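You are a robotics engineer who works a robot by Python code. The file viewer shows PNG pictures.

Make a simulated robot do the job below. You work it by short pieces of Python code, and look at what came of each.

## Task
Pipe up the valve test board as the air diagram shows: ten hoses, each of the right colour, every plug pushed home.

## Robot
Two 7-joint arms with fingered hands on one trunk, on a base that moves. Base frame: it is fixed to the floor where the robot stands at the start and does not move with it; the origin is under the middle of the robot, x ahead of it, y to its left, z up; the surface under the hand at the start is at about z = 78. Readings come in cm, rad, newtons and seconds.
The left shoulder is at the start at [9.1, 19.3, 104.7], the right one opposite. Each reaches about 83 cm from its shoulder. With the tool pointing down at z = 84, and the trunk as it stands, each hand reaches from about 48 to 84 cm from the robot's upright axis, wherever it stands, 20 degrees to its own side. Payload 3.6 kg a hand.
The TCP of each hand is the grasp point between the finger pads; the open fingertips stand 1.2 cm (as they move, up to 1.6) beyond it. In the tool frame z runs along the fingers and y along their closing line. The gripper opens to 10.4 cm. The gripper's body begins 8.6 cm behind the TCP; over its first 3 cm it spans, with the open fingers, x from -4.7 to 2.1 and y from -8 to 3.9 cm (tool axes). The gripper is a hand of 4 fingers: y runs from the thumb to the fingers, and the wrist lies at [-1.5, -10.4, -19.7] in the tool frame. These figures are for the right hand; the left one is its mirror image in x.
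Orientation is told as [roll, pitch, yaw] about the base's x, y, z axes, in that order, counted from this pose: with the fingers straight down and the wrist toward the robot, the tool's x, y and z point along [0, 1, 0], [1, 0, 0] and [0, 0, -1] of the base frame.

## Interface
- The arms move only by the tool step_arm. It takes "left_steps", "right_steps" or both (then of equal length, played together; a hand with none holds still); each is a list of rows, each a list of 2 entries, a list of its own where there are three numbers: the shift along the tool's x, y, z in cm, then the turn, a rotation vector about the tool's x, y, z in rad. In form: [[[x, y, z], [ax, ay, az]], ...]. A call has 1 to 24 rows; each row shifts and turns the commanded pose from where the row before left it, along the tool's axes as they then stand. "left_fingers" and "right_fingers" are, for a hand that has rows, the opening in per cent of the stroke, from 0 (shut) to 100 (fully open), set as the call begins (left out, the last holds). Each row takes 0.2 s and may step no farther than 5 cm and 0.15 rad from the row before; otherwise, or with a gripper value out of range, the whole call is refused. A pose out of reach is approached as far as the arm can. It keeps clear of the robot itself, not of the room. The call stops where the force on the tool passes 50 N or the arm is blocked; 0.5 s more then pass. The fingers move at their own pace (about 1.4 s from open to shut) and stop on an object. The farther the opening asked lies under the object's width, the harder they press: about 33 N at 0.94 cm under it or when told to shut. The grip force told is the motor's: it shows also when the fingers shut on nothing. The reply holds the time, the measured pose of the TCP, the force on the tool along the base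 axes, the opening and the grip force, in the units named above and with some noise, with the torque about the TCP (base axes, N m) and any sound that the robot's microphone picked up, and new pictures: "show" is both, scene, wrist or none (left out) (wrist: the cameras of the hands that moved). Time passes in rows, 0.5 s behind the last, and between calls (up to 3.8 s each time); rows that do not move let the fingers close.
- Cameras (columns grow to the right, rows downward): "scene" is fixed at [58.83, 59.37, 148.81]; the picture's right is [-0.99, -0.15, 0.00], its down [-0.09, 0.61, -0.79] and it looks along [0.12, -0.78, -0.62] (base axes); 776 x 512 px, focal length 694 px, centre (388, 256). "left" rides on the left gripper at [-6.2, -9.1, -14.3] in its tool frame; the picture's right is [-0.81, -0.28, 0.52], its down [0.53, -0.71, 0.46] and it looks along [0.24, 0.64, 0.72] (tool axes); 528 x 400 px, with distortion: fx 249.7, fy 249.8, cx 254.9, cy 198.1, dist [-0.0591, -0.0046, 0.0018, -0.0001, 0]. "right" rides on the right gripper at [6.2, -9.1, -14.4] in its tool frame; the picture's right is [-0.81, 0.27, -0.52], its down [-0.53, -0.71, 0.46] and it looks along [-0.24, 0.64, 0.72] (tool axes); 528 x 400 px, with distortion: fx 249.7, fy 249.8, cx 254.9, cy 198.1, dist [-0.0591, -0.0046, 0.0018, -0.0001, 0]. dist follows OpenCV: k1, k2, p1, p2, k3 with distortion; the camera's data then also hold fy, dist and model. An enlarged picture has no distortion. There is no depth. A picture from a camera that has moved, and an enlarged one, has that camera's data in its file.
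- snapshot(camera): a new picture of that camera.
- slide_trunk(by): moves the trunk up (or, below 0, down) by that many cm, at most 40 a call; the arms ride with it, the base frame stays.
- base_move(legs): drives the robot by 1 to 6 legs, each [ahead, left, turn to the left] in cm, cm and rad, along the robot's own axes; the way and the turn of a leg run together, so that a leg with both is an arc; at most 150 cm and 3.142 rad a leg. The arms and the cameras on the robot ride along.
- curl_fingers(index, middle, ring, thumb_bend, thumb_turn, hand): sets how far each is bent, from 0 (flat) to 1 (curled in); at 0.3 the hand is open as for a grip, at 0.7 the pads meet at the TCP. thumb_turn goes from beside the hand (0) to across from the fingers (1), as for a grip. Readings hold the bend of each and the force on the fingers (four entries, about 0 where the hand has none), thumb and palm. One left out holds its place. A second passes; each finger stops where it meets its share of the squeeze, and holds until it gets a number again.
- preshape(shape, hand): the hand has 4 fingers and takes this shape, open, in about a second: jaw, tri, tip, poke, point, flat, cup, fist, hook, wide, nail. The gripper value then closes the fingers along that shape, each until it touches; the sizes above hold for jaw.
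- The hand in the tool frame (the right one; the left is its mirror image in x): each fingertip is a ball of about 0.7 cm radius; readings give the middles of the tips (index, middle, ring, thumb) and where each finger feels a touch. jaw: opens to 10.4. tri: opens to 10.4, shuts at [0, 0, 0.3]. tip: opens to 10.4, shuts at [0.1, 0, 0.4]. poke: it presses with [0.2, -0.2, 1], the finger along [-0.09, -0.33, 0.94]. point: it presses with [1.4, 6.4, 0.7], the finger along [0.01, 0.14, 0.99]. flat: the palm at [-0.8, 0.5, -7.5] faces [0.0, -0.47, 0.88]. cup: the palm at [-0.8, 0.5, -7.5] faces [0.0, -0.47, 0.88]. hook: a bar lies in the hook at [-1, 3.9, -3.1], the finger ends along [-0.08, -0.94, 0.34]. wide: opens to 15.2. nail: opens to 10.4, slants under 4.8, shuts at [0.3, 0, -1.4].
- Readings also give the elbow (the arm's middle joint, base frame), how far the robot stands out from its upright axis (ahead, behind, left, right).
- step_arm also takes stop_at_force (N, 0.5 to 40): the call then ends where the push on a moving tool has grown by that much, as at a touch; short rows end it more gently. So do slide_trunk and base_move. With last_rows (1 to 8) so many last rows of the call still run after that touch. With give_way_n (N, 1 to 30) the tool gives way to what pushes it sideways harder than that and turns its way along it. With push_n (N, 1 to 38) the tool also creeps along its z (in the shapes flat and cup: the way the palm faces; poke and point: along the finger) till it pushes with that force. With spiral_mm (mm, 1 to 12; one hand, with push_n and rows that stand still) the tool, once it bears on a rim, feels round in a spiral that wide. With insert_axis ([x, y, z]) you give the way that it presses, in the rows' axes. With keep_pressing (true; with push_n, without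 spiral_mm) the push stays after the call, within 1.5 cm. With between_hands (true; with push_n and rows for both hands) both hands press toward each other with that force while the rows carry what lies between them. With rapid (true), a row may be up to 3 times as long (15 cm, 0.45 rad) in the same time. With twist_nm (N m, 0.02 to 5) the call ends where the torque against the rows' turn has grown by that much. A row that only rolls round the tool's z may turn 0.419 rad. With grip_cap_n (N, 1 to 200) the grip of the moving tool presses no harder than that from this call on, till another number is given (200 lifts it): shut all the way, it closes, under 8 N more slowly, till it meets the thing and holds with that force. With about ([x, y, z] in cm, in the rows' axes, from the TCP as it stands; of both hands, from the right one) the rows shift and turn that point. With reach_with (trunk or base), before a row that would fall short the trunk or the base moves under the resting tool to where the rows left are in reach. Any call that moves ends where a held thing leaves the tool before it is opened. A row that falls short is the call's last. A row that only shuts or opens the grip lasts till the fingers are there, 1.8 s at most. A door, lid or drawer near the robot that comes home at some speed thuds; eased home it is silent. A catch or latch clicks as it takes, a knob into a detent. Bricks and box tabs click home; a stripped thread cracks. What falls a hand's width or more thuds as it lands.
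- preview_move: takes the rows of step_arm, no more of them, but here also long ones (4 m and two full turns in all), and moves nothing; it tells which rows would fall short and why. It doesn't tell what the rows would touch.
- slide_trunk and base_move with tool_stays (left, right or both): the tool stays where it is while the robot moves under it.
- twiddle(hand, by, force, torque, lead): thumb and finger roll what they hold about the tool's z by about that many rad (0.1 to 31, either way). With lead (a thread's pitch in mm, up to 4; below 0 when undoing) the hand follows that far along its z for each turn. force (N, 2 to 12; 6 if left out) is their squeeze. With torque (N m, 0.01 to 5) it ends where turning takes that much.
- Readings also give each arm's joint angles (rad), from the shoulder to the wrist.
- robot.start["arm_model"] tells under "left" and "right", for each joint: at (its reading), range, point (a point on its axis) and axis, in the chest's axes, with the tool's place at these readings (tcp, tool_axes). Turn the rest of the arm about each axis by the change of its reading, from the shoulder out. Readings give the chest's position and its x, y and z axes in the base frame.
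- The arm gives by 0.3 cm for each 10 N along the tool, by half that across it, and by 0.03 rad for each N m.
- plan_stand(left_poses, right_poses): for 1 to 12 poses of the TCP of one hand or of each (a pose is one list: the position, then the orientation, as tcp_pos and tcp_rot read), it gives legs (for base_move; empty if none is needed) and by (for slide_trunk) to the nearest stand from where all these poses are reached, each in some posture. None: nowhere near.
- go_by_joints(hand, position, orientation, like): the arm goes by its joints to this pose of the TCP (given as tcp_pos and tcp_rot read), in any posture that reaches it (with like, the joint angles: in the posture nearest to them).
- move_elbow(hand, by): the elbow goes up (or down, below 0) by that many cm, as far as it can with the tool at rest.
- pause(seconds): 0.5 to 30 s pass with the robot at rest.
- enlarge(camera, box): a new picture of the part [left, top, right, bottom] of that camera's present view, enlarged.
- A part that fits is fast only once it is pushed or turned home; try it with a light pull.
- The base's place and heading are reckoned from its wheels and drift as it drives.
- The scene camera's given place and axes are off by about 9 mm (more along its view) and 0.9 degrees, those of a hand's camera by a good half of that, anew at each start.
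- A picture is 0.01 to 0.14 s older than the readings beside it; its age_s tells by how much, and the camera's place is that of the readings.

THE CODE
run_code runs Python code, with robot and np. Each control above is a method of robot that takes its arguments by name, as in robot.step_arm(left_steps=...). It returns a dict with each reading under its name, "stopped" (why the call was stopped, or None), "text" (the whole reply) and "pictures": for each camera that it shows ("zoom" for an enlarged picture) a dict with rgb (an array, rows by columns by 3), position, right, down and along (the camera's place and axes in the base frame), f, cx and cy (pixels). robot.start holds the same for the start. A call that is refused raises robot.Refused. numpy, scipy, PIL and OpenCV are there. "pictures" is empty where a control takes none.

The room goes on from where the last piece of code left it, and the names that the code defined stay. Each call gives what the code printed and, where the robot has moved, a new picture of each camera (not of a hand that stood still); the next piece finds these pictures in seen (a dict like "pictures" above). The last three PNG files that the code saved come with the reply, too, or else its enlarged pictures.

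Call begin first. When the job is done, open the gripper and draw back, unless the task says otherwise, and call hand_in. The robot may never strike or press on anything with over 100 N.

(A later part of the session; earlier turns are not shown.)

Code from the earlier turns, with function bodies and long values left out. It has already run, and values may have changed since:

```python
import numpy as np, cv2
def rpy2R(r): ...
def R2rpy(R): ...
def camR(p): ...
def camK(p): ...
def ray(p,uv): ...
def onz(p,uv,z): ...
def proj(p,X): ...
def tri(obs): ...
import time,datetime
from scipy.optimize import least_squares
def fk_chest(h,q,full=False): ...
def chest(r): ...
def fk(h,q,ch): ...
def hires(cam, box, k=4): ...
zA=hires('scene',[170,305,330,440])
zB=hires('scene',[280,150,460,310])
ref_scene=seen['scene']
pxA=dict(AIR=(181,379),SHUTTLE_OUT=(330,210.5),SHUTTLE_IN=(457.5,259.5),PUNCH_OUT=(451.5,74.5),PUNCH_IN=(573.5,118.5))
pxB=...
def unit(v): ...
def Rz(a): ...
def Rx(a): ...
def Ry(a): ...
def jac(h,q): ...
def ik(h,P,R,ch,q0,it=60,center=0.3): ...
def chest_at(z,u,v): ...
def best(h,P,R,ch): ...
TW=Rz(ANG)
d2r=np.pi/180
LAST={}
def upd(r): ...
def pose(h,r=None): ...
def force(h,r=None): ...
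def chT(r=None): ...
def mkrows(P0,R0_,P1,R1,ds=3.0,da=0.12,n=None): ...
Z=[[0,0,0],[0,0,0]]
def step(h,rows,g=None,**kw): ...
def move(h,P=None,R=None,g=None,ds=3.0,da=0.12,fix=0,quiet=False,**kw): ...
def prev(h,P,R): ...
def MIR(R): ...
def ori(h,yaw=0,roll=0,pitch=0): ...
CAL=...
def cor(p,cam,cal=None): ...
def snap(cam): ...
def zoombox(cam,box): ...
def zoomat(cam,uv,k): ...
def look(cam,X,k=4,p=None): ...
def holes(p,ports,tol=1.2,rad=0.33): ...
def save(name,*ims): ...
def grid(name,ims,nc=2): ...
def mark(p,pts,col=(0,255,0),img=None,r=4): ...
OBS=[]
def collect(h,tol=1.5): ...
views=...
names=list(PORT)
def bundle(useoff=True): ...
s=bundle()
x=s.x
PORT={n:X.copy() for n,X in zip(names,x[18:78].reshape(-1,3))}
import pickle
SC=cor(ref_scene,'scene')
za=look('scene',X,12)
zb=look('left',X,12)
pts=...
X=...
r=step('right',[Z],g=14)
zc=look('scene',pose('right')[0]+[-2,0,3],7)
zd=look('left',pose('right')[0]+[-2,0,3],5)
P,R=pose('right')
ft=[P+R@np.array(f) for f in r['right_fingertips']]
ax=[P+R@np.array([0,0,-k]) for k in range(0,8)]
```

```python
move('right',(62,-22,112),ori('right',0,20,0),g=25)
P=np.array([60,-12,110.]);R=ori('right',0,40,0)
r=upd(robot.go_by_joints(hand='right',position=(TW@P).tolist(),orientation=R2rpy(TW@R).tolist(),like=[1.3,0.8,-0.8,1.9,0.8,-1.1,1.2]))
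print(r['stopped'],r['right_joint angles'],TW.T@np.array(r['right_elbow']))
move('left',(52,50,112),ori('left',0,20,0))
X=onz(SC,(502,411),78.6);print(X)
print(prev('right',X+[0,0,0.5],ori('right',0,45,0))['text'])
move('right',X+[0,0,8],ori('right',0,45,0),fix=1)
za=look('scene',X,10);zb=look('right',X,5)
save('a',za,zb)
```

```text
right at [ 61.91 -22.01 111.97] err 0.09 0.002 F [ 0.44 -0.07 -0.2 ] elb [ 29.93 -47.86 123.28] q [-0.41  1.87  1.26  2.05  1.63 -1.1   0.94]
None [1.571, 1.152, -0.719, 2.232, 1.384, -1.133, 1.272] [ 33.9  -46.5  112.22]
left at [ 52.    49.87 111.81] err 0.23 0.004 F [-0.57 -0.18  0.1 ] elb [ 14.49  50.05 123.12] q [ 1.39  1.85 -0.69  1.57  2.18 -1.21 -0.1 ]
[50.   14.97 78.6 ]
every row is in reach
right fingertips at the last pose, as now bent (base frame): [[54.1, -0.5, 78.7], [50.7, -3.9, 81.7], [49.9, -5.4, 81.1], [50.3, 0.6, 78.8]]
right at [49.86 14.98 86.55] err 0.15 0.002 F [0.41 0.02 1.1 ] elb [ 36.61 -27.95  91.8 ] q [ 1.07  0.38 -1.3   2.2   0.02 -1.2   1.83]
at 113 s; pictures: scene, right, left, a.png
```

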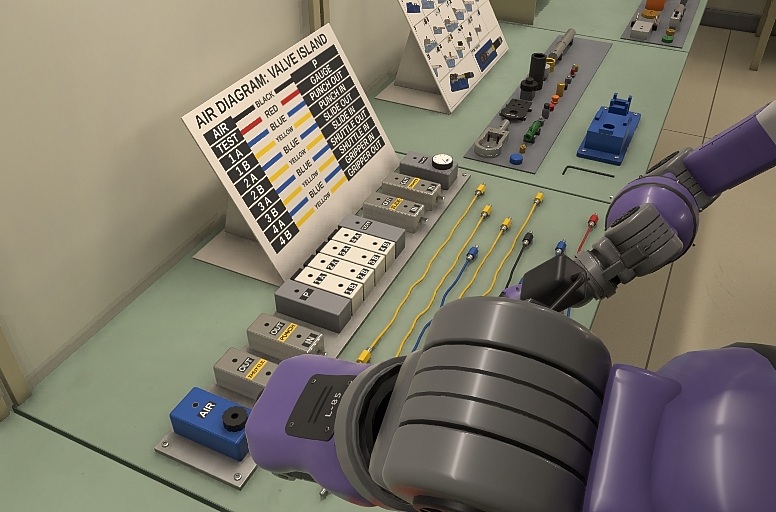

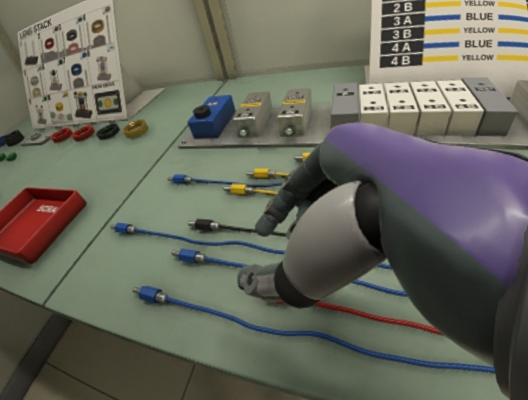

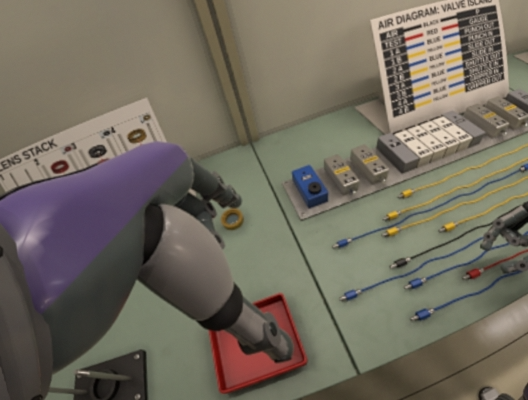

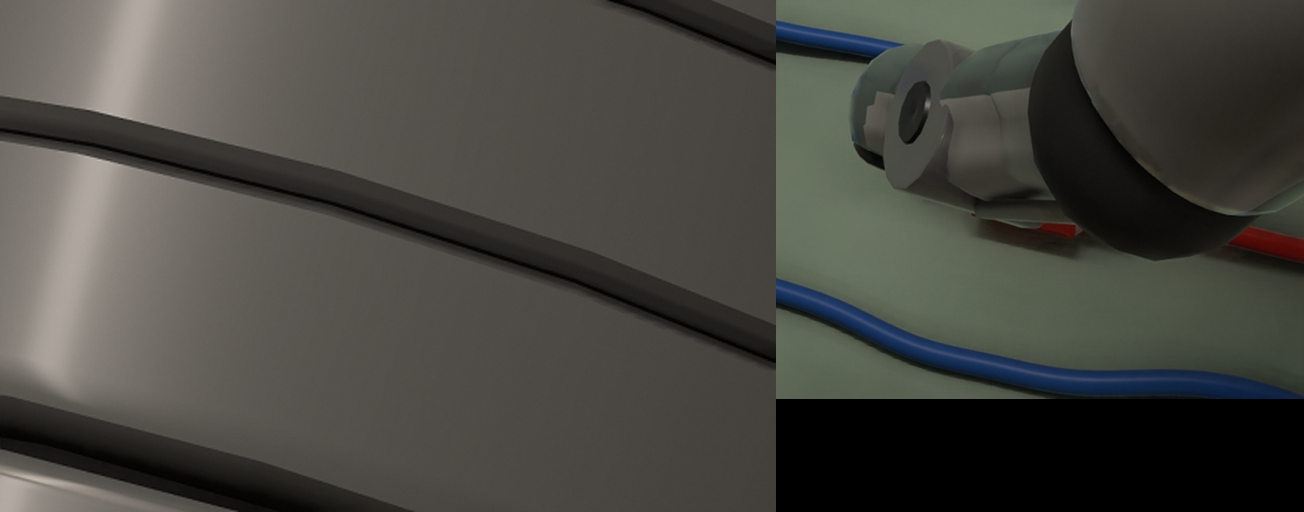

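```python
print(prev('left',(44,44,96),ori('left',0,25,-20))['text'])
move('left',(44,44,96),ori('left',0,25,-20))
r=upd(robot.move_elbow(hand='right',by=8));print(r['stopped'],r['right_joint angles'],TW.T@np.array(r['right_elbow']))
move('right',X+[0,-5,4.5],ori('right',0,45,0),fix=1)
za=look('scene',X,10);zb=look('right',X,5);zc=look('left',X,8)
save('a',za,zb,zc)
```

```text
every row is in reach
left fingertips at the last pose, as now bent (base frame): [[60.2, 28.1, 97.5], [53.8, 32.1, 99.5], [53.7, 33.9, 99.4], [49.4, 29.7, 94.0]]
left at [44.11 43.93 96.03] err 0.14 0.006 F [-0.21 -0.69  0.6 ] elb [  0.88  44.66 117.78] q [ 1.95  2.28 -1.81  2.14  2.44 -0.42 -0.65]
None [1.482, 0.407, -1.695, 2.201, 0.031, -1.194, 2.272] [ 44.54 -28.6   99.78]
right at [50.11  9.99 83.21] err 0.16 0.004 F [-0.9  -0.48 -0.2 ] elb [ 41.88 -33.74  99.86] q [ 1.43  0.59 -1.73  2.22 -0.07 -1.04  2.28]
at 121 s; pictures: scene, right, left, a.png
```

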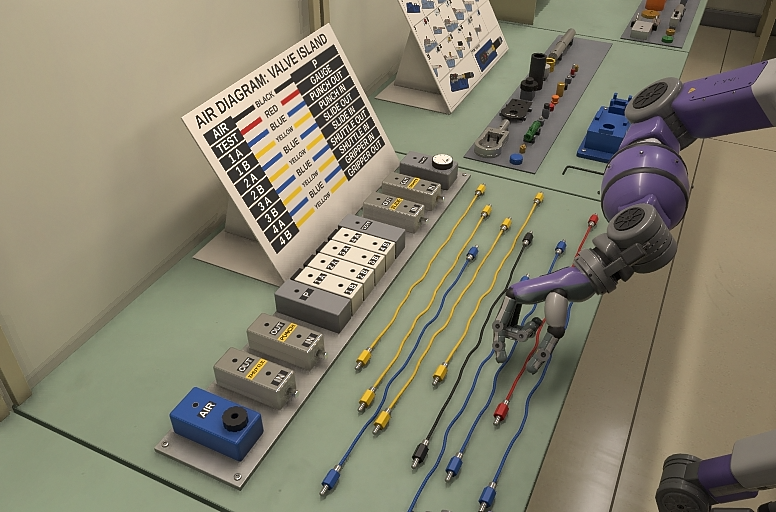

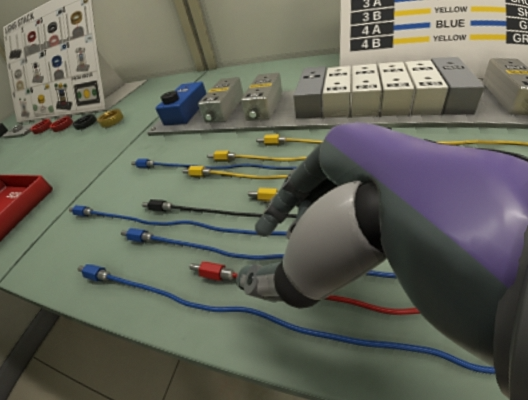

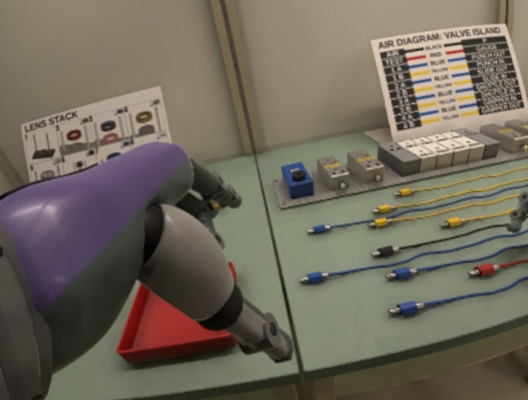

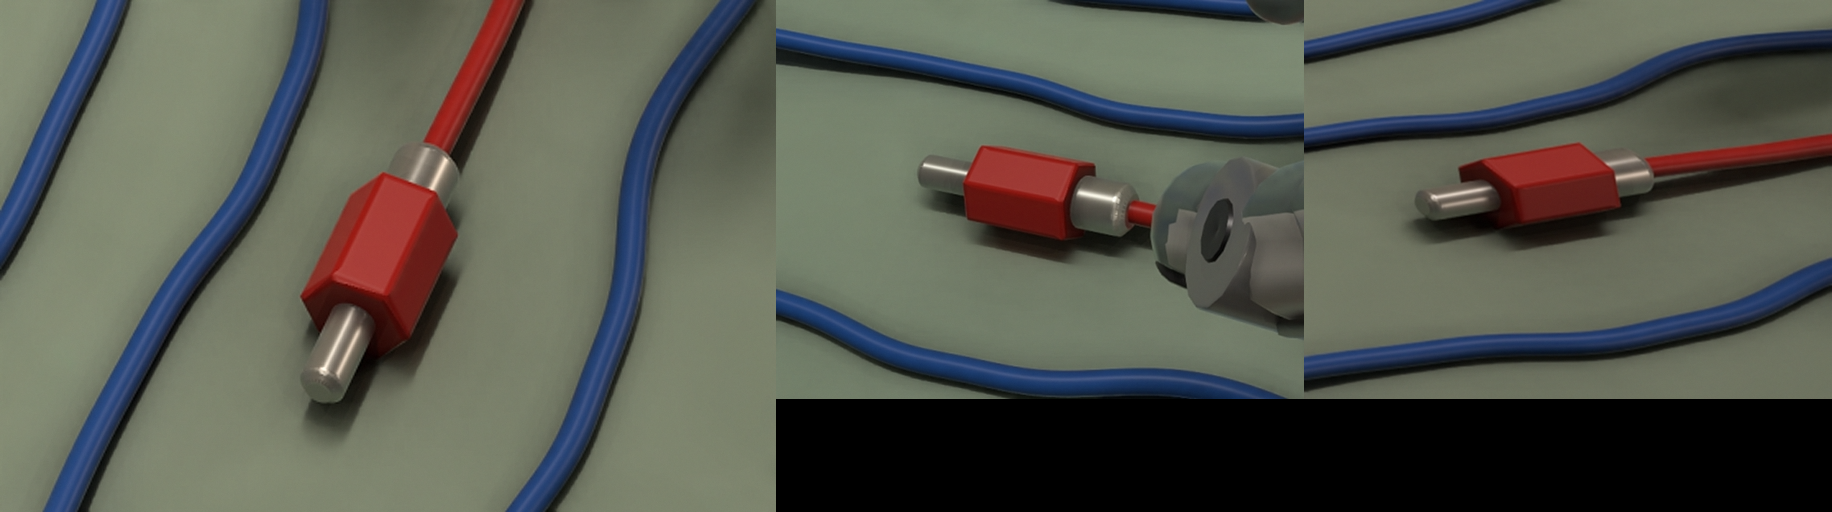

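```python
open('/workdir/lib.py','a').write('''
from scipy.optimize import minimize
from scipy import ndimage as ndi
HL,HR,PINL,PINR,FL,FR=1.0,0.69,2.27,0.28,2.05,0.47
def sig(x): return 1/(1+np.exp(-np.clip(x,-30,30)))
def colmask(rgb,col):
    f=cv2.GaussianBlur(rgb.astype(np.float32),(0,0),1.0);R,G,B=f[...,0],f[...,1],f[...,2];mx=f.max(2)+8
    if col=='r': return sig(((R-np.maximum(G,B))/mx-0.35)/0.04)
    if col=='y': return sig(((np.minimum(R,G)-B)/mx-0.36)/0.03)*sig((R-G)/mx/0.03)
    if col=='b': return sig(((B-R)/mx-0.2)/0.04)*sig(((B-G)/mx-0.08)/0.03)
    return sig((62-mx)/4)*sig((0.03-(G-R)/mx)/0.015)
def frame(a,ref=(0,0,1.)):
    a=unit(a);ref=np.array(ref,float)
    if abs(a@ref)>0.95: ref=np.array([1.,0,0])
    e1=unit(np.cross(ref,a));return a,e1,np.cross(a,e1)
def parts(C,a,phi,ref=(0,0,1.)):
    a,e1,e2=frame(a,ref)
    def ring(s,r,n,ph=0):
        t=ph+np.arange(n)*2*np.pi/n;return C+a*s+r*(np.outer(np.cos(t),e1)+np.outer(np.sin(t),e2))
    return (np.vstack([ring(HL,HR,6,phi),ring(-HL,HR,6,phi)]),np.vstack([ring(HL,PINR,14),ring(PINL-.1,PINR,14),ring(PINL,PINR-.1,14)]),np.vstack([ring(-HL,FR,14),ring(-FL+.12,FR,14),ring(-FL,FR-.12,14)]))
def pj(p,X):
    c=(X-p['position'])@camR(p);return c[:,:2]/c[:,2:]*p['f']+[p['cx'],p['cy']]
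def hull(p,X): return cv2.convexHull(pj(p,X).astype(np.float32))[:,0]
class View:
    def __init__(s,p,col,C,w=1.0,balls=()):
        s.p=p;s.w=w;s.sc=p['f']/((C-p['position'])@p['along'])
        k=min(1.0,30/s.sc);s.k=k
        s.m=cv2.resize(colmask(p['rgb'],col),None,fx=k,fy=k,interpolation=cv2.INTER_AREA)
        f=np.log(p['rgb'].astype(np.float32)+20)
        f=np.dstack([f.mean(2),3*(f[...,0]-f[...,1]),1.5*(f[...,2]-f[...,1])])
        s.g={}
        for sg in (0.09,0.035):
            b=cv2.GaussianBlur(f,(0,0),max(0.8,sg*s.sc));n=max(0.8,sg*s.sc)
            s.g[sg]=(cv2.Sobel(b,cv2.CV_32F,1,0)/8*n,cv2.Sobel(b,cv2.CV_32F,0,1)/8*n)
        s.occ=np.zeros(p['rgb'].shape[:2],np.uint8)
        for X,r in balls:
            dep=(X-p['position'])@p['along']
            if 1<dep<(C-p['position'])@p['along']:
                uv=pj(p,X[None])[0];cv2.circle(s.occ,(int(uv[0]),int(uv[1])),int(r*p['f']/dep),1,-1)
        occ=cv2.resize(s.occ,(s.m.shape[1],s.m.shape[0]))
        s.sm=np.where(occ>0,np.maximum(s.m-0.5,0) if col!='k' else 0,s.m-0.5).astype(np.float32)
    def score(s,prt,a,sg,we):
        p=s.p;H=[hull(p,X) for X in prt]
        im=np.zeros(s.m.shape,np.uint8)
        def fill(h,v): cv2.fillConvexPoly(im,np.round(((h+0.5)*s.k-0.5)*16).astype(np.int32),v,cv2.LINE_AA,4)
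        fill(H[0],255);front=1 if a@(p['position']-prt[0].mean(0))>0 else 2
        fill(H[front],0)
        reg=float((im*s.sm).sum())/255/(s.sc*s.k)**2
        if we==0: return s.w*reg
        e=0;gx,gy=s.g[sg];Hh,Ww=s.occ.shape
        for i,h in enumerate(H):
            h2=np.roll(h,-1,0);L=np.linalg.norm(h2-h,axis=1);cs=np.r_[0,np.cumsum(L)]
            t=(np.arange(48)+.5)/48*cs[-1];j=np.minimum(np.searchsorted(cs,t)-1,len(L)-1)
            q=h[j]+(h2-h)[j]*((t-cs[j])/L[j])[:,None];n=((h2-h)[j]/L[j][:,None])[:,::-1]*[1,-1]
            ok=(q[:,0]>1)&(q[:,0]<Ww-2)&(q[:,1]>1)&(q[:,1]<Hh-2)
            q=np.where(ok[:,None],q,2).astype(np.float32);ok&=s.occ[q[:,1].astype(int),q[:,0].astype(int)]==0
            if i and i!=front: ok&=np.array([cv2.pointPolygonTest(H[0],(float(x),float(y)),False)<0 for x,y in q])
            ax_=cv2.remap(gx,q[None,:,0],q[None,:,1],cv2.INTER_LINEAR)[0];ay_=cv2.remap(gy,q[None,:,0],q[None,:,1],cv2.INTER_LINEAR)[0]
            gn=np.linalg.norm(ax_*n[:,:1]+ay_*n[:,1:],axis=1);gt=np.linalg.norm(-ax_*n[:,1:]+ay_*n[:,:1],axis=1)
            v=np.maximum(gn-gt,0);e+=float((ok*v/(v+0.08)).sum())*cs[-1]/48/s.sc*(1 if i==0 else 1.5)
        return s.w*(reg+we*e)
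def fitplug(views,C0,a0,sC=(1,1,0.15),sa=(0.3,0.1),ref=(0,0,1.),Fr=np.eye(3),phis=(0,),search=0.0):
    # sC: prior sigmas along the columns of Fr; sa: about ref, and out of the plane normal to ref
    a0,e1,e2=frame(a0,ref);C0=np.array(C0,float);sC=np.array(sC,float)
    def un(x): return C0+Fr@x[:3],unit(a0+e1*x[3]/2+e2*x[4]/2),x[5]
    def cost(x,sg,we):
        C,a,ph=un(x);prt=parts(C,a,ph,ref)
        return -sum(v.score(prt,a,sg,we) for v in views)+0.03*(np.sum((x[:3]/sC)**2)+(x[3]/2/sa[0])**2+(x[4]/2/sa[1])**2)
    st=[np.zeros(6)]
    if search:
        gs=np.arange(-search,search+.01,0.4);ii=np.argsort(-sC)[:2];st=[]
        for i in gs:
            for j in gs:
                x=np.zeros(6);x[ii[0]]=i;x[ii[1]]=j;st.append(x)
    x=min(st,key=lambda x:cost(x,0.09,0));res=[]
    def nm(x,sg,we,d,n):
        o=minimize(cost,x,args=(sg,we),method='Nelder-Mead',options=dict(initial_simplex=np.vstack([x,x+np.diag(d*np.array([1,1,1,1.5,1.5,2]))]),maxfev=n,xatol=.004,fatol=1e-3));return o.x,o.fun
    x,f=nm(x,0.09,0,0.2,250)
    for ph in phis:
        y=x.copy();y[5]=ph
        y,f=nm(y,0.09,0.2,0.15,300);y,f=nm(y,0.035,0.25,0.06,300);res.append((f,y))
    f,x=min(res,key=lambda t:t[0]);C,a,ph=un(x)
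    return dict(C=C,a=a,phi=ph,ref=ref,score=-f/len(views))
def overlay(p,fit,crop=3.4,size=330):
    im=p['rgb'].copy()
    for X in parts(fit['C'],fit['a'],fit['phi'],fit['ref']):
        cv2.polylines(im,[np.round(hull(p,X)*16).astype(np.int32)],True,(0,255,255),1,cv2.LINE_AA,4)
    uv=pj(p,fit['C'][None])[0];s=p['f']/((fit['C']-p['position'])@p['along']);k=size/(2*crop*s)
    return cv2.warpAffine(im,np.array([[k,0,size/2-k*uv[0]],[0,k,size/2-k*uv[1]]]),(size,size),flags=cv2.INTER_AREA)
''')
exec(open('/workdir/lib.py').read())
t=time.time()
for zs in ([za],[zb],[zc],[za,zb,zc]):
    f=fitplug([View(z,'r',X) for z in zs],X,(0,1,0),search=0.8);print(f,time.time()-t)
save('a',*[overlay(z,f) for z in (za,zb,zc)])
```

```text
{'C': array([50.06, 15.22, 78.62]), 'a': array([0.01, 1.  , 0.02]), 'phi': np.float64(-0.05428888116874941), 'ref': (0, 0, 1.0), 'score': np.float64(3.7421855433286217)} 0.891578197479248
{'C': array([50.05, 15.24, 78.61]), 'a': array([0.01, 1.  , 0.01]), 'phi': np.float64(0.3565208663081775), 'ref': (0, 0, 1.0), 'score': np.float64(3.680478316181509)} 1.7044668197631836
{'C': array([50.13, 15.09, 78.62]), 'a': array([0.02, 1.  , 0.01]), 'phi': np.float64(0.09725410204281999), 'ref': (0, 0, 1.0), 'score': np.float64(4.79368546620054)} 2.2285265922546387
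{'C': array([50.05, 15.2 , 78.7 ]), 'a': array([0.01, 1.  , 0.03]), 'phi': np.float64(0.04685375464250258), 'ref': (0, 0, 1.0), 'score': np.float64(3.7460212299670235)} 4.022820711135864
at 121 s; pictures: a.png
```

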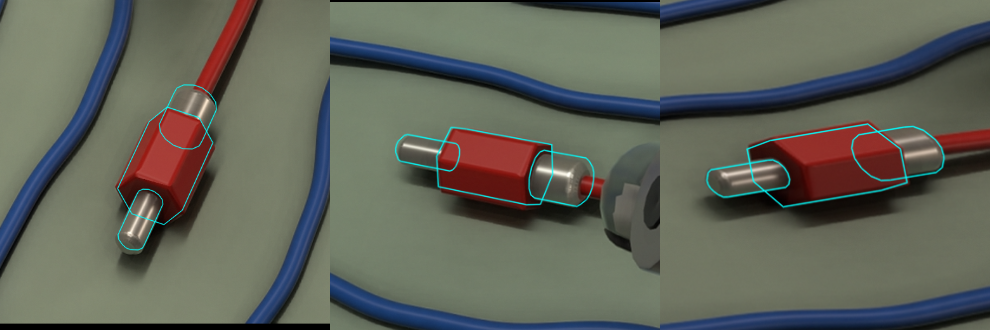

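```python
s=open('/workdir/lib.py').read().replace("1.0,0.69,2.27,0.28,2.05,0.47","1.0,0.69,2.3,0.28,1.95,0.47");open('/workdir/lib.py','w').write(s)
open('/workdir/lib.py','a').write('''
PIN0=np.array([0,0,0.35])
def pinch(h):
    P,R=pose(h);ft=np.array(LAST[h+'_fingertips']);return P+R@((ft[0]+ft[3])/2)
def hand_state(h):
    print(h,'pinch',pinch(h),'w',LAST[h+'_grip_width'],'gf',LAST[h+'_grasp_force'],'ff',LAST[h+'_finger forces'],'F',force(h),'tips',LAST[h+'_fingertips'][0],LAST[h+'_fingertips'][3])
''')
exec(open('/workdir/lib.py').read())
h='right';C=np.array([50.05,15.23,78.6]);a=unit([0.01,1,0])
R=Rz(np.arctan2(-a[0],a[1]))@ori(h,0,45,0)
G=C-0.15*a
move(h,G+[0,0,2.0]-R@PIN0,R,g=21,fix=2);hand_state(h)
r=move(h,G+[0,0,-0.1]-R@PIN0,R,ds=0.25,stop_at_force=3);hand_state(h);print(r['text'])
za=look('scene',C,10);zb=look('right',C,5);zc=look('left',C,8)
save('a',za,zb,zc)
```

```text
right at [50.04 14.8  80.7 ] err 0.15 0.008 F [ 0.4  -0.29  0.2 ] elb [ 42.59 -28.38  97.26] q [ 1.38  0.41 -1.75  2.06 -0.12 -1.07  2.31]
right pinch [49.96 15.01 80.43] w 2.09 gf 0.1 ff [0.1, 0.0, 0.0, 0.1, 0.0, 0.0] F [ 0.4  -0.29  0.2 ] tips [-0.05, 1.78, 0.37] [-0.03, -1.95, 0.3]
STOP right stopped in row 8 (right hand): the force on the tool changed by as much as was asked; the commanded pose now lies on the row's line, as far along as the tool got
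right at [49.96 15.01 79.34] err 0.62 0.002 F [-0.16 -0.15  1.9 ] elb [ 41.85 -28.59  96.42] q [ 1.34  0.4  -1.75  2.02 -0.14 -1.04  2.31]
right pinch [49.88 15.22 79.07] w 2.07 gf 0.1 ff [0.1, 0.0, 0.0, 0.0, 0.1, 0.0] F [-0.16 -0.15  1.9 ] tips [-0.05, 1.78, 0.37] [-0.03, -1.95, 0.3]
t: 126.7
left_tcp_pos: [54.88, 29.19, 96.07]
left_tcp_rot: [-0.461, -0.313, -0.142]
left_force: [0.1, 0.4, -0.2]
left_moment: [0.0, 0.0, 0.02]
left_grip_width: 9.54
left_grasp_force: 0.1
left_shape: tip
left_bend: [0.32, 0.93, 0.95, 0.34, 0.97]
left_finger forces: [0.0, 0.1, 0.0, 0.1, 0.0, 0.0]
left_fingertips: [[0.07, 5.61, 0.29], [0.94, -0.37, -4.72], [2.45, -0.74, -5.55], [-0.03, -5.92, 0.17]]
left_joint angles: [1.95, 2.278, -1.801, 2.138, 2.445, -0.426, -0.644]
left_elbow: [13.83, 42.91, 118.15]
right_tcp_pos: [52.17, -0.27, 79.34]
right_tcp_rot: [0.783, 0.0, -0.307]
right_force: [-0.2, -0.1, 1.9]
right_moment: [-0.01, -0.05, 0.0]
right_grip_width: 2.07
right_grasp_force: 0.1
right_shape: tip
right_bend: [0.61, 0.93, 0.95, 0.62, 1.0]
right_finger forces: [0.1, 0.0, 0.0, 0.0, 0.1, 0.0]
right_fingertips: [[-0.05, 1.78, 0.37], [-0.98, -0.39, -4.74], [-2.47, -0.72, -5.4], [-0.03, -1.95, 0.3]]
right_joint angles: [1.344, 0.403, -1.745, 2.023, -0.145, -1.045, 2.313]
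right_elbow: [31.65, -39.59, 96.42]
right joints allow a turn about the tool's z of: [1.92, -1.047]
trunk travel left (down, up): [-40.0, 13.6]
robot x, y, heading: [11.87, -3.37, -0.289]
stands out: [42.2, 26.0, 58.8, 34.9]
chest position: [16.94, -4.86, 117.59]
chest axes: [[0.8453, -0.2475, -0.4735], [0.281, 0.9597, 0.0], [0.4544, -0.1331, 0.8808]]
stopped in row 8 (right hand): the force on the tool changed by as much as was asked; the commanded pose now lies on the row's line, as far along as the tool got
at 127 s; pictures: scene, right, a.png
```

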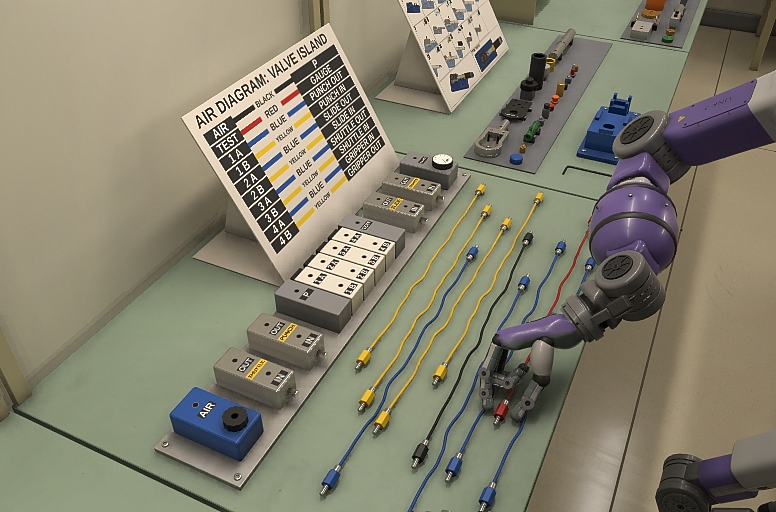

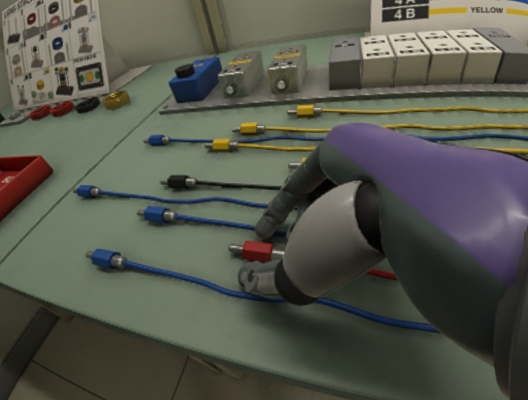

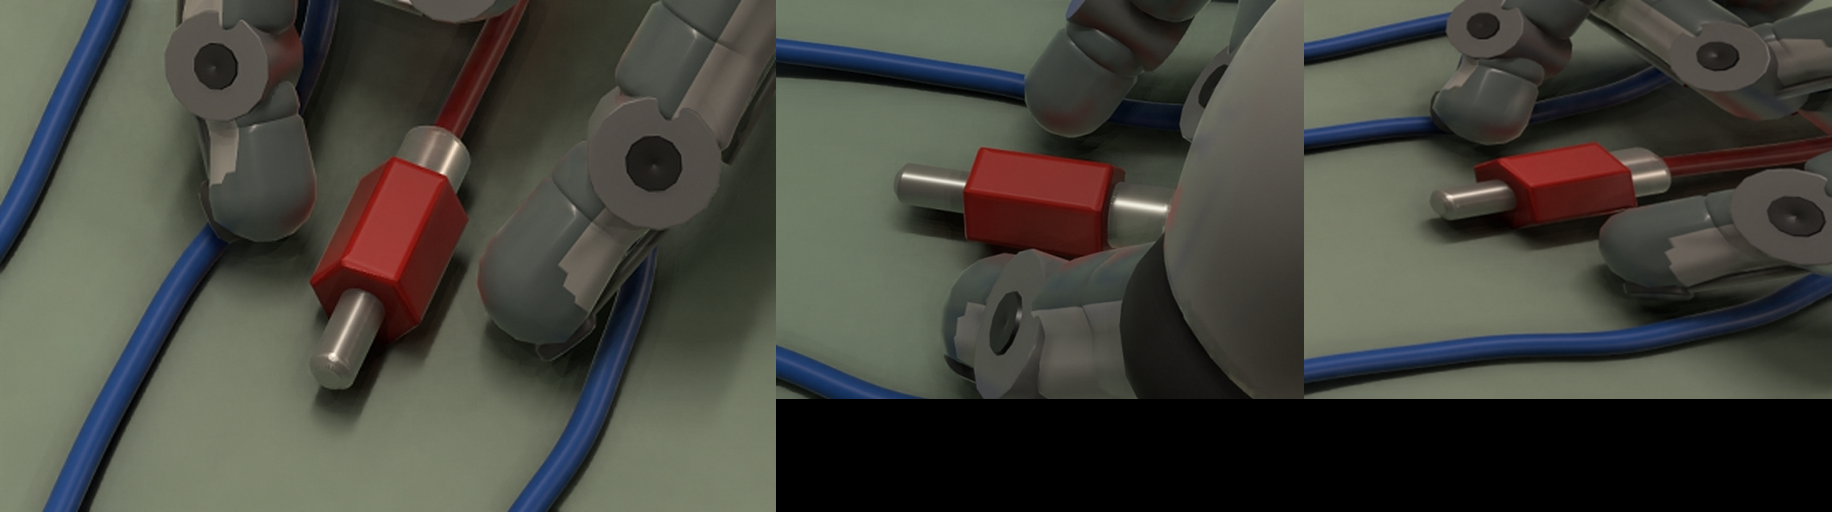

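```python
move(h,pose(h)[0]+[0.1,-0.1,0.3],R,quiet=True)
step(h,[Z],g=15);hand_state(h)
ft=np.array(LAST[h+'_fingertips']);mid=(ft[0]+ft[3])/2
move(h,G+[0,0,0.7]-R@mid,R,fix=1);hand_state(h)
r=move(h,G+[0,0,-0.05]-R@mid,R,ds=0.15,stop_at_force=3);hand_state(h)
r=step(h,[Z,Z,Z]);hand_state(h);print(r['right_moment'])
za=look('scene',C,10);zb=look('right',C,5);zc=look('left',C,8)
save('a',za,zb,zc)
```

```text
right pinch [50.01 15.27 79.37] w 1.53 gf 0.0 ff [0.1, 0.0, 0.0, 0.0, 0.1, 0.0] F [ 0.1   0.35 -0.03] tips [0.11, 1.11, 0.23] [0.15, -1.2, 0.19]
right at [50.12 14.77 79.44] err 0.11 0.007 F [-0.61 -0.4   0.6 ] elb [ 41.76 -28.8   96.9 ] q [ 1.34  0.41 -1.74  2.03 -0.15 -1.04  2.31]
right pinch [50.1  15.08 79.24] w 1.48 gf 0.0 ff [0.0, 0.0, 0.0, 0.0, 0.1, 0.0] F [-0.61 -0.4   0.6 ] tips [0.11, 1.43, 0.41] [0.03, -1.47, 0.31]
STOP right stopped in row 4 (right hand): the force on the tool changed by as much as was asked; the commanded pose now lies on the row's line, as far along as the tool got
right at [50.2  14.73 79.3 ] err 0.71 0.003 F [ 0.31 -0.32  0.2 ] elb [ 41.76 -28.8   96.9 ] q [ 1.34  0.41 -1.74  2.02 -0.14 -1.04  2.31]
right pinch [50.13 15.01 79.07] w 1.48 gf 0.1 ff [0.0, 0.0, 0.0, 0.0, 0.3, 0.1] F [ 0.31 -0.32  0.2 ] tips [0.03, 1.45, 0.43] [0.04, -1.59, 0.29]
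right pinch [50.17 15.01 79.08] w 1.48 gf 0.0 ff [0.0, 0.1, 0.1, 0.0, 0.8, 0.0] F [0.08 0.08 1.1 ] tips [0.11, 1.56, 0.42] [0.04, -1.59, 0.29]
[0.02, 0.02, -0.03]
at 135 s; pictures: scene, right, a.png
```

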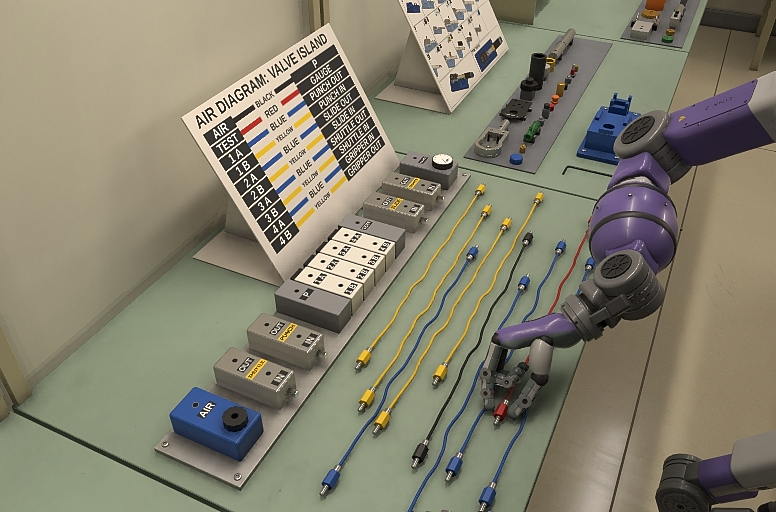

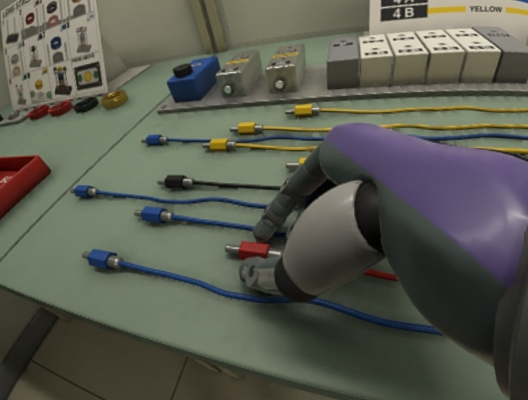

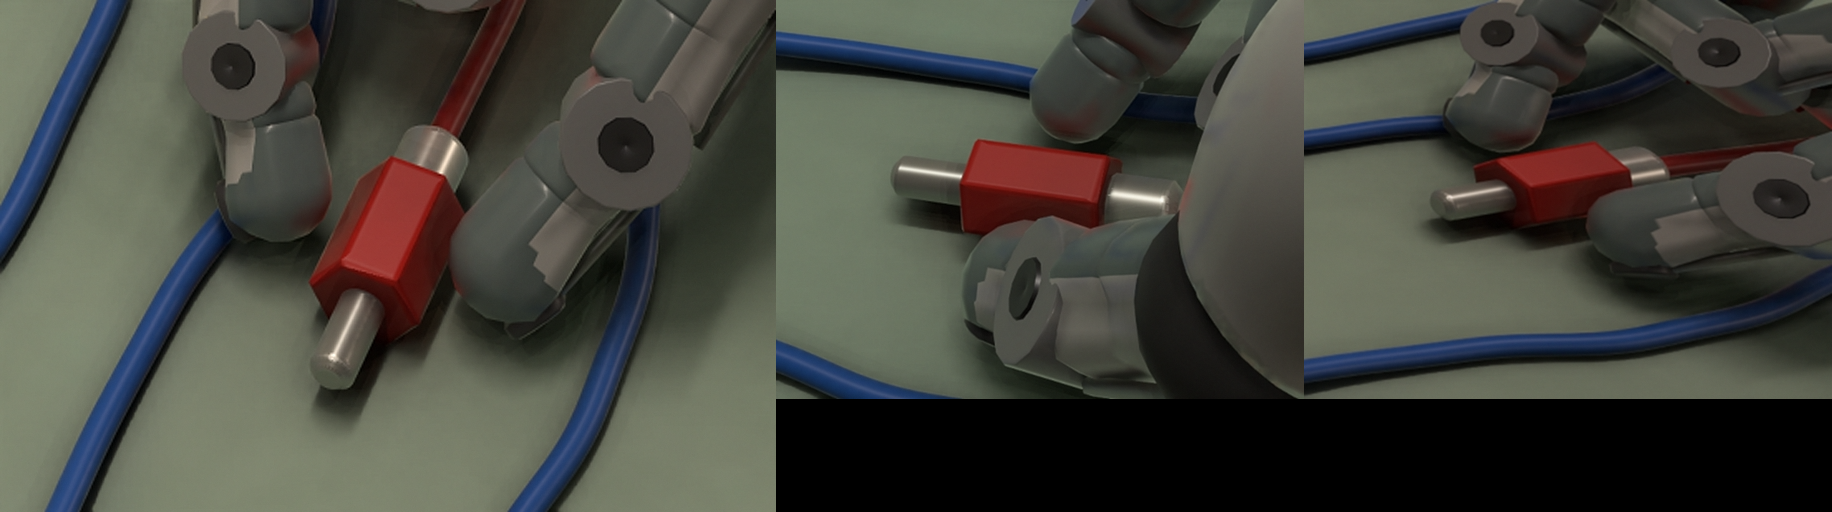

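```python
def dn(h,d,n=3,**kw):
    P,R=pose(h);return step(h,[[(R.T@np.array(d,float)).tolist(),[0,0,0]]]+[Z]*n,**kw)
print([l for l in LAST['text'].split('\n') if 'touch' in l])
for i in range(3):
    r=dn(h,(0,0,-0.07));hand_state(h);print(TW.T@np.array(r['right_moment']),[l for l in r['text'].split('\n') if 'touch' in l])
    if force(h)[2]>6: break
za=look('scene',C,10);zb=look('right',C,5);zc=look('left',C,8)
save('a',za,zb,zc)
```

```text
['right_touch: [-, -, -, [-0.52, -1.85, 1.02]]']
right pinch [50.18 14.98 79.08] w 1.74 gf 0.0 ff [0.0, 0.1, 0.0, 0.0, 2.1, 0.1] F [0.13 0.53 2.69] tips [0.11, 1.56, 0.42] [0.02, -1.59, 0.2]
[ 0.04  0.   -0.04] ['right_touch: [-, -, -, [-0.52, -1.7, 1.08]]']
right pinch [50.1  14.89 79.04] w 1.51 gf 0.1 ff [0.0, 0.1, 0.1, 0.0, 3.9, 0.0] F [-0.5  -0.71  3.82] tips [-0.05, 1.51, 0.41] [0.0, -1.65, 0.25]
[0.03 0.07 0.02] ['right_touch: [-, -, -, [-0.59, -1.7, 1.12]]']
right pinch [50.16 14.93 79.  ] w 1.33 gf 0.0 ff [0.0, 0.0, 0.1, 0.0, 5.3, 0.1] F [-0.16 -1.18  5.94] tips [-0.05, 1.51, 0.41] [-0.04, -1.51, 0.3]
[0.02 0.09 0.02] ['right_touch: [-, -, -, [-0.55, -1.62, 1.23]]']
at 141 s; pictures: scene, a.png
```

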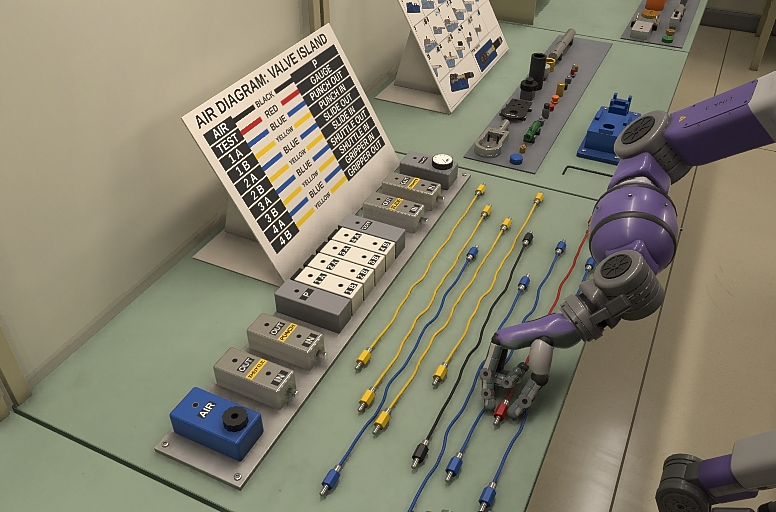

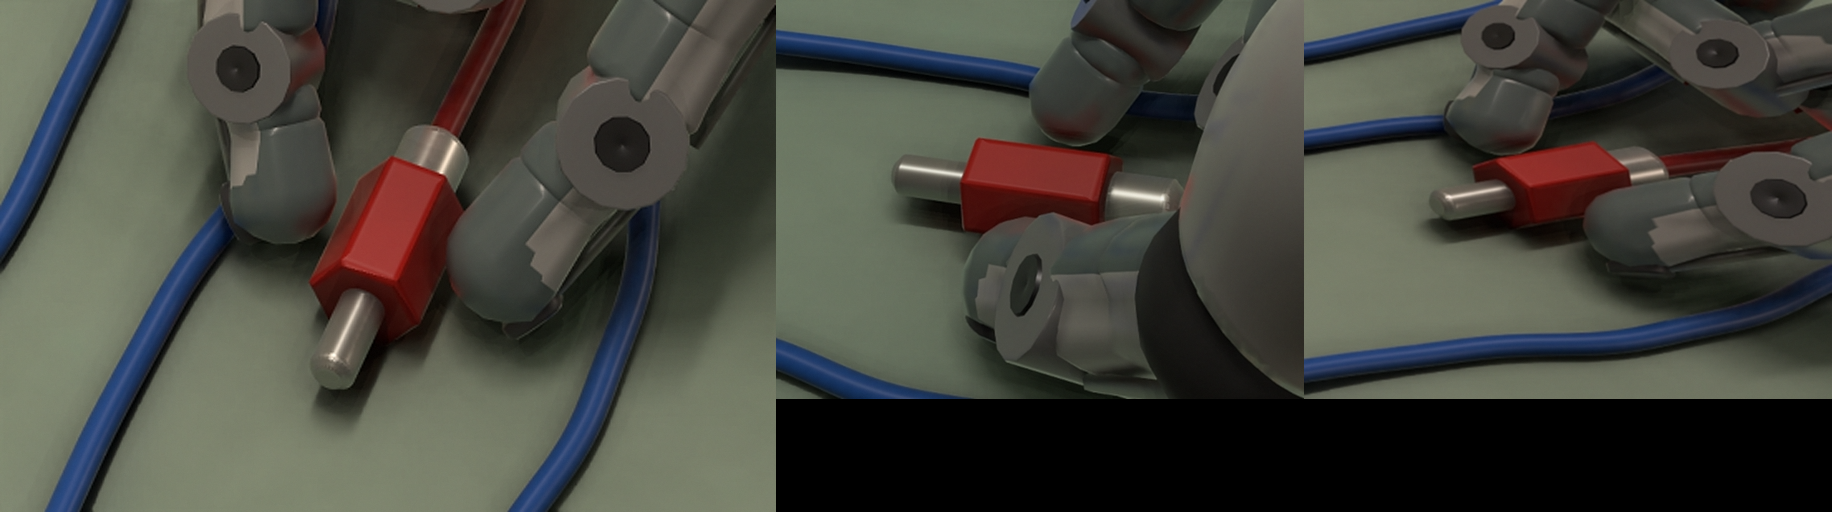

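```python
R=Rz(np.arctan2(-a[0],a[1]))@Ry(6*d2r)@ori(h,0,45,0)
mid=np.array([0,-0.03,0.35])
move(h,G+[0,0,0.6]-R@mid,R,fix=1,quiet=True);hand_state(h)
r=move(h,G+[0,0,0.05]-R@mid,R,ds=0.12,stop_at_force=2.5,quiet=True);hand_state(h)
r=step(h,[Z,Z,Z]);hand_state(h);print(r.get('right_touch'))
r=step(h,[Z]*6,g=0,grip_cap_n=10);hand_state(h);print(r.get('right_touch'),r['stopped'])
za=look('scene',C,10);zb=look('right',C,5);zc=look('left',C,8)
save('a',za,zb,zc)
```

```text
right pinch [50.   15.   79.32] w 1.52 gf 2.7 ff [3.5, 0.0, 0.0, 0.0, 3.6, 0.0] F [0.04 0.54 1.1 ] tips [0.1, 1.02, 0.29] [0.03, -1.01, 0.16]
STOP right stopped in row 4 (right hand): the force on the tool changed by as much as was asked; the commanded pose now lies on the row's line, as far along as the tool got
right pinch [49.83 15.08 79.1 ] w 1.23 gf 1.0 ff [1.0, 0.0, 0.0, 0.0, 0.3, 0.1] F [0.  0.  1.3] tips [0.05, 1.18, 0.39] [-0.04, -1.25, 0.25]
right pinch [49.86 15.08 79.09] w 1.13 gf 0.6 ff [1.0, 0.1, 0.0, 0.0, 0.5, 0.0] F [-0.23 -0.42  1.03] tips [0.03, 1.27, 0.4] [-0.04, -1.25, 0.25]
[[-0.32, 0.99, 0.86], None, None, [-0.22, -0.69, 0.53]]
right pinch [49.85 14.96 79.08] w 0.87 gf 6.8 ff [5.5, 0.0, 0.0, 0.0, 5.8, 0.0] F [0.21 0.05 1.2 ] tips [0.12, 1.0, 0.39] [-0.07, -1.04, 0.26]
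[[-0.11, 0.71, 0.49], None, None, [-0.04, -0.63, 0.5]] None
at 150 s; pictures: scene, right, a.png
```

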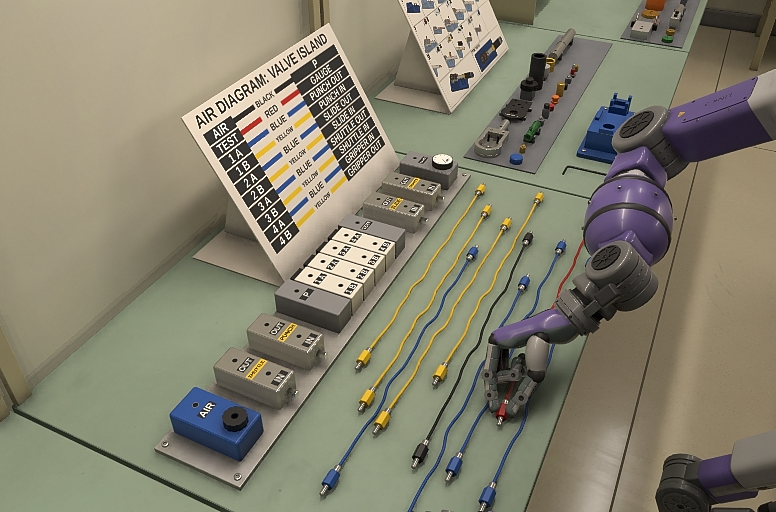

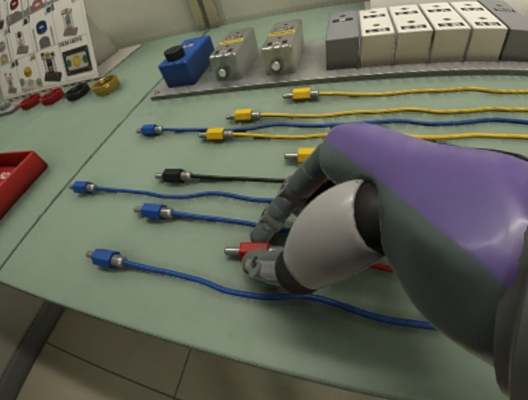

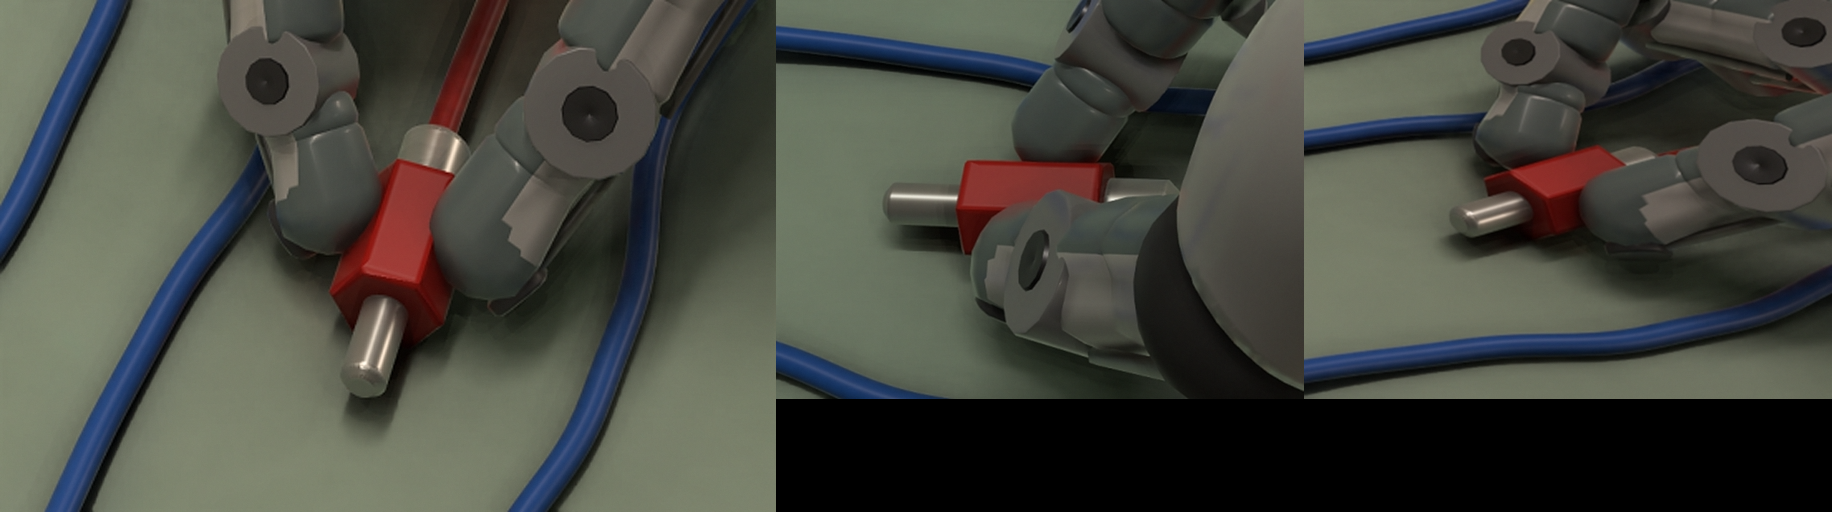

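```python
step(h,[Z],g=20);hand_state(h)
dn(h,(0,0,0.3));hand_state(h)
za=look('scene',C,10);zc=look('left',C,8)
f=fitplug([View(za,'r',C)],C,a,search=0.4);print(f)
C=f['C'];C[2]=78.6;a=unit(f['a']*[1,1,0]);G=C-0.15*a
R=Rz(np.arctan2(-a[0],a[1]))@Ry(7*d2r)@ori(h,0,45,0)
move(h,G+[0,0,0.7]-R@mid,R,fix=1,quiet=True);hand_state(h)
for i in range(8):
    r=dn(h,(0,0,-0.1),2);hand_state(h);print(r.get('right_touch'))
    if force(h)[2]>4: break
za=look('scene',C,10);zb=look('right',C,5);zc=look('left',C,8)
save('a',za,zb,zc)
```

```text
right pinch [49.89 14.87 79.03] w 2.47 gf 0.1 ff [3.8, 0.0, 0.0, 0.1, 0.0, 0.1] F [-0.28  0.06  2.23] tips [0.02, 1.88, 0.27] [-0.01, -1.83, 0.29]
right pinch [49.81 14.96 79.17] w 2.01 gf 0.1 ff [0.1, 0.1, 0.0, 0.0, 0.0, 0.1] F [-0.11 -0.05  0.8 ] tips [0.0, 1.9, 0.51] [-0.01, -1.83, 0.29]
{'C': array([49.84, 15.16, 78.63]), 'a': array([-0.07,  1.  , -0.  ]), 'phi': np.float64(-0.04992655074842908), 'ref': (0, 0, 1.0), 'score': np.float64(3.9242064305187334)}
right pinch [49.74 14.94 79.18] w 2.25 gf 0.0 ff [0.0, 0.0, 0.0, 0.0, 0.0, 0.1] F [ 0.06 -0.19 -0.1 ] tips [0.01, 1.77, 0.36] [-0.01, -1.83, 0.29]
right pinch [49.75 14.94 79.18] w 2.25 gf 0.1 ff [0.0, 0.0, 0.0, 0.0, 0.0, 0.0] F [-0.07  0.53 -0.08] tips [0.01, 1.77, 0.36] [-0.01, -1.83, 0.29]
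None
right pinch [49.76 14.84 79.14] w 2.01 gf 0.0 ff [3.2, 0.0, 0.1, 0.0, 0.0, 0.1] F [ 0.19 -0.42  2.38] tips [0.11, 1.74, 0.34] [-0.01, -1.83, 0.29]
[[-0.51, 1.74, 1.09], None, None, None]
right pinch [49.74 14.93 79.01] w 2.28 gf 0.0 ff [5.1, 0.0, 0.0, 0.0, 0.0, 0.0] F [ 0.4  -0.94  4.75] tips [0.0, 1.65, 0.29] [-0.01, -1.83, 0.29]
[[-0.58, 1.76, 1.13], None, None, None]
at 161 s; pictures: scene, right, a.png
```

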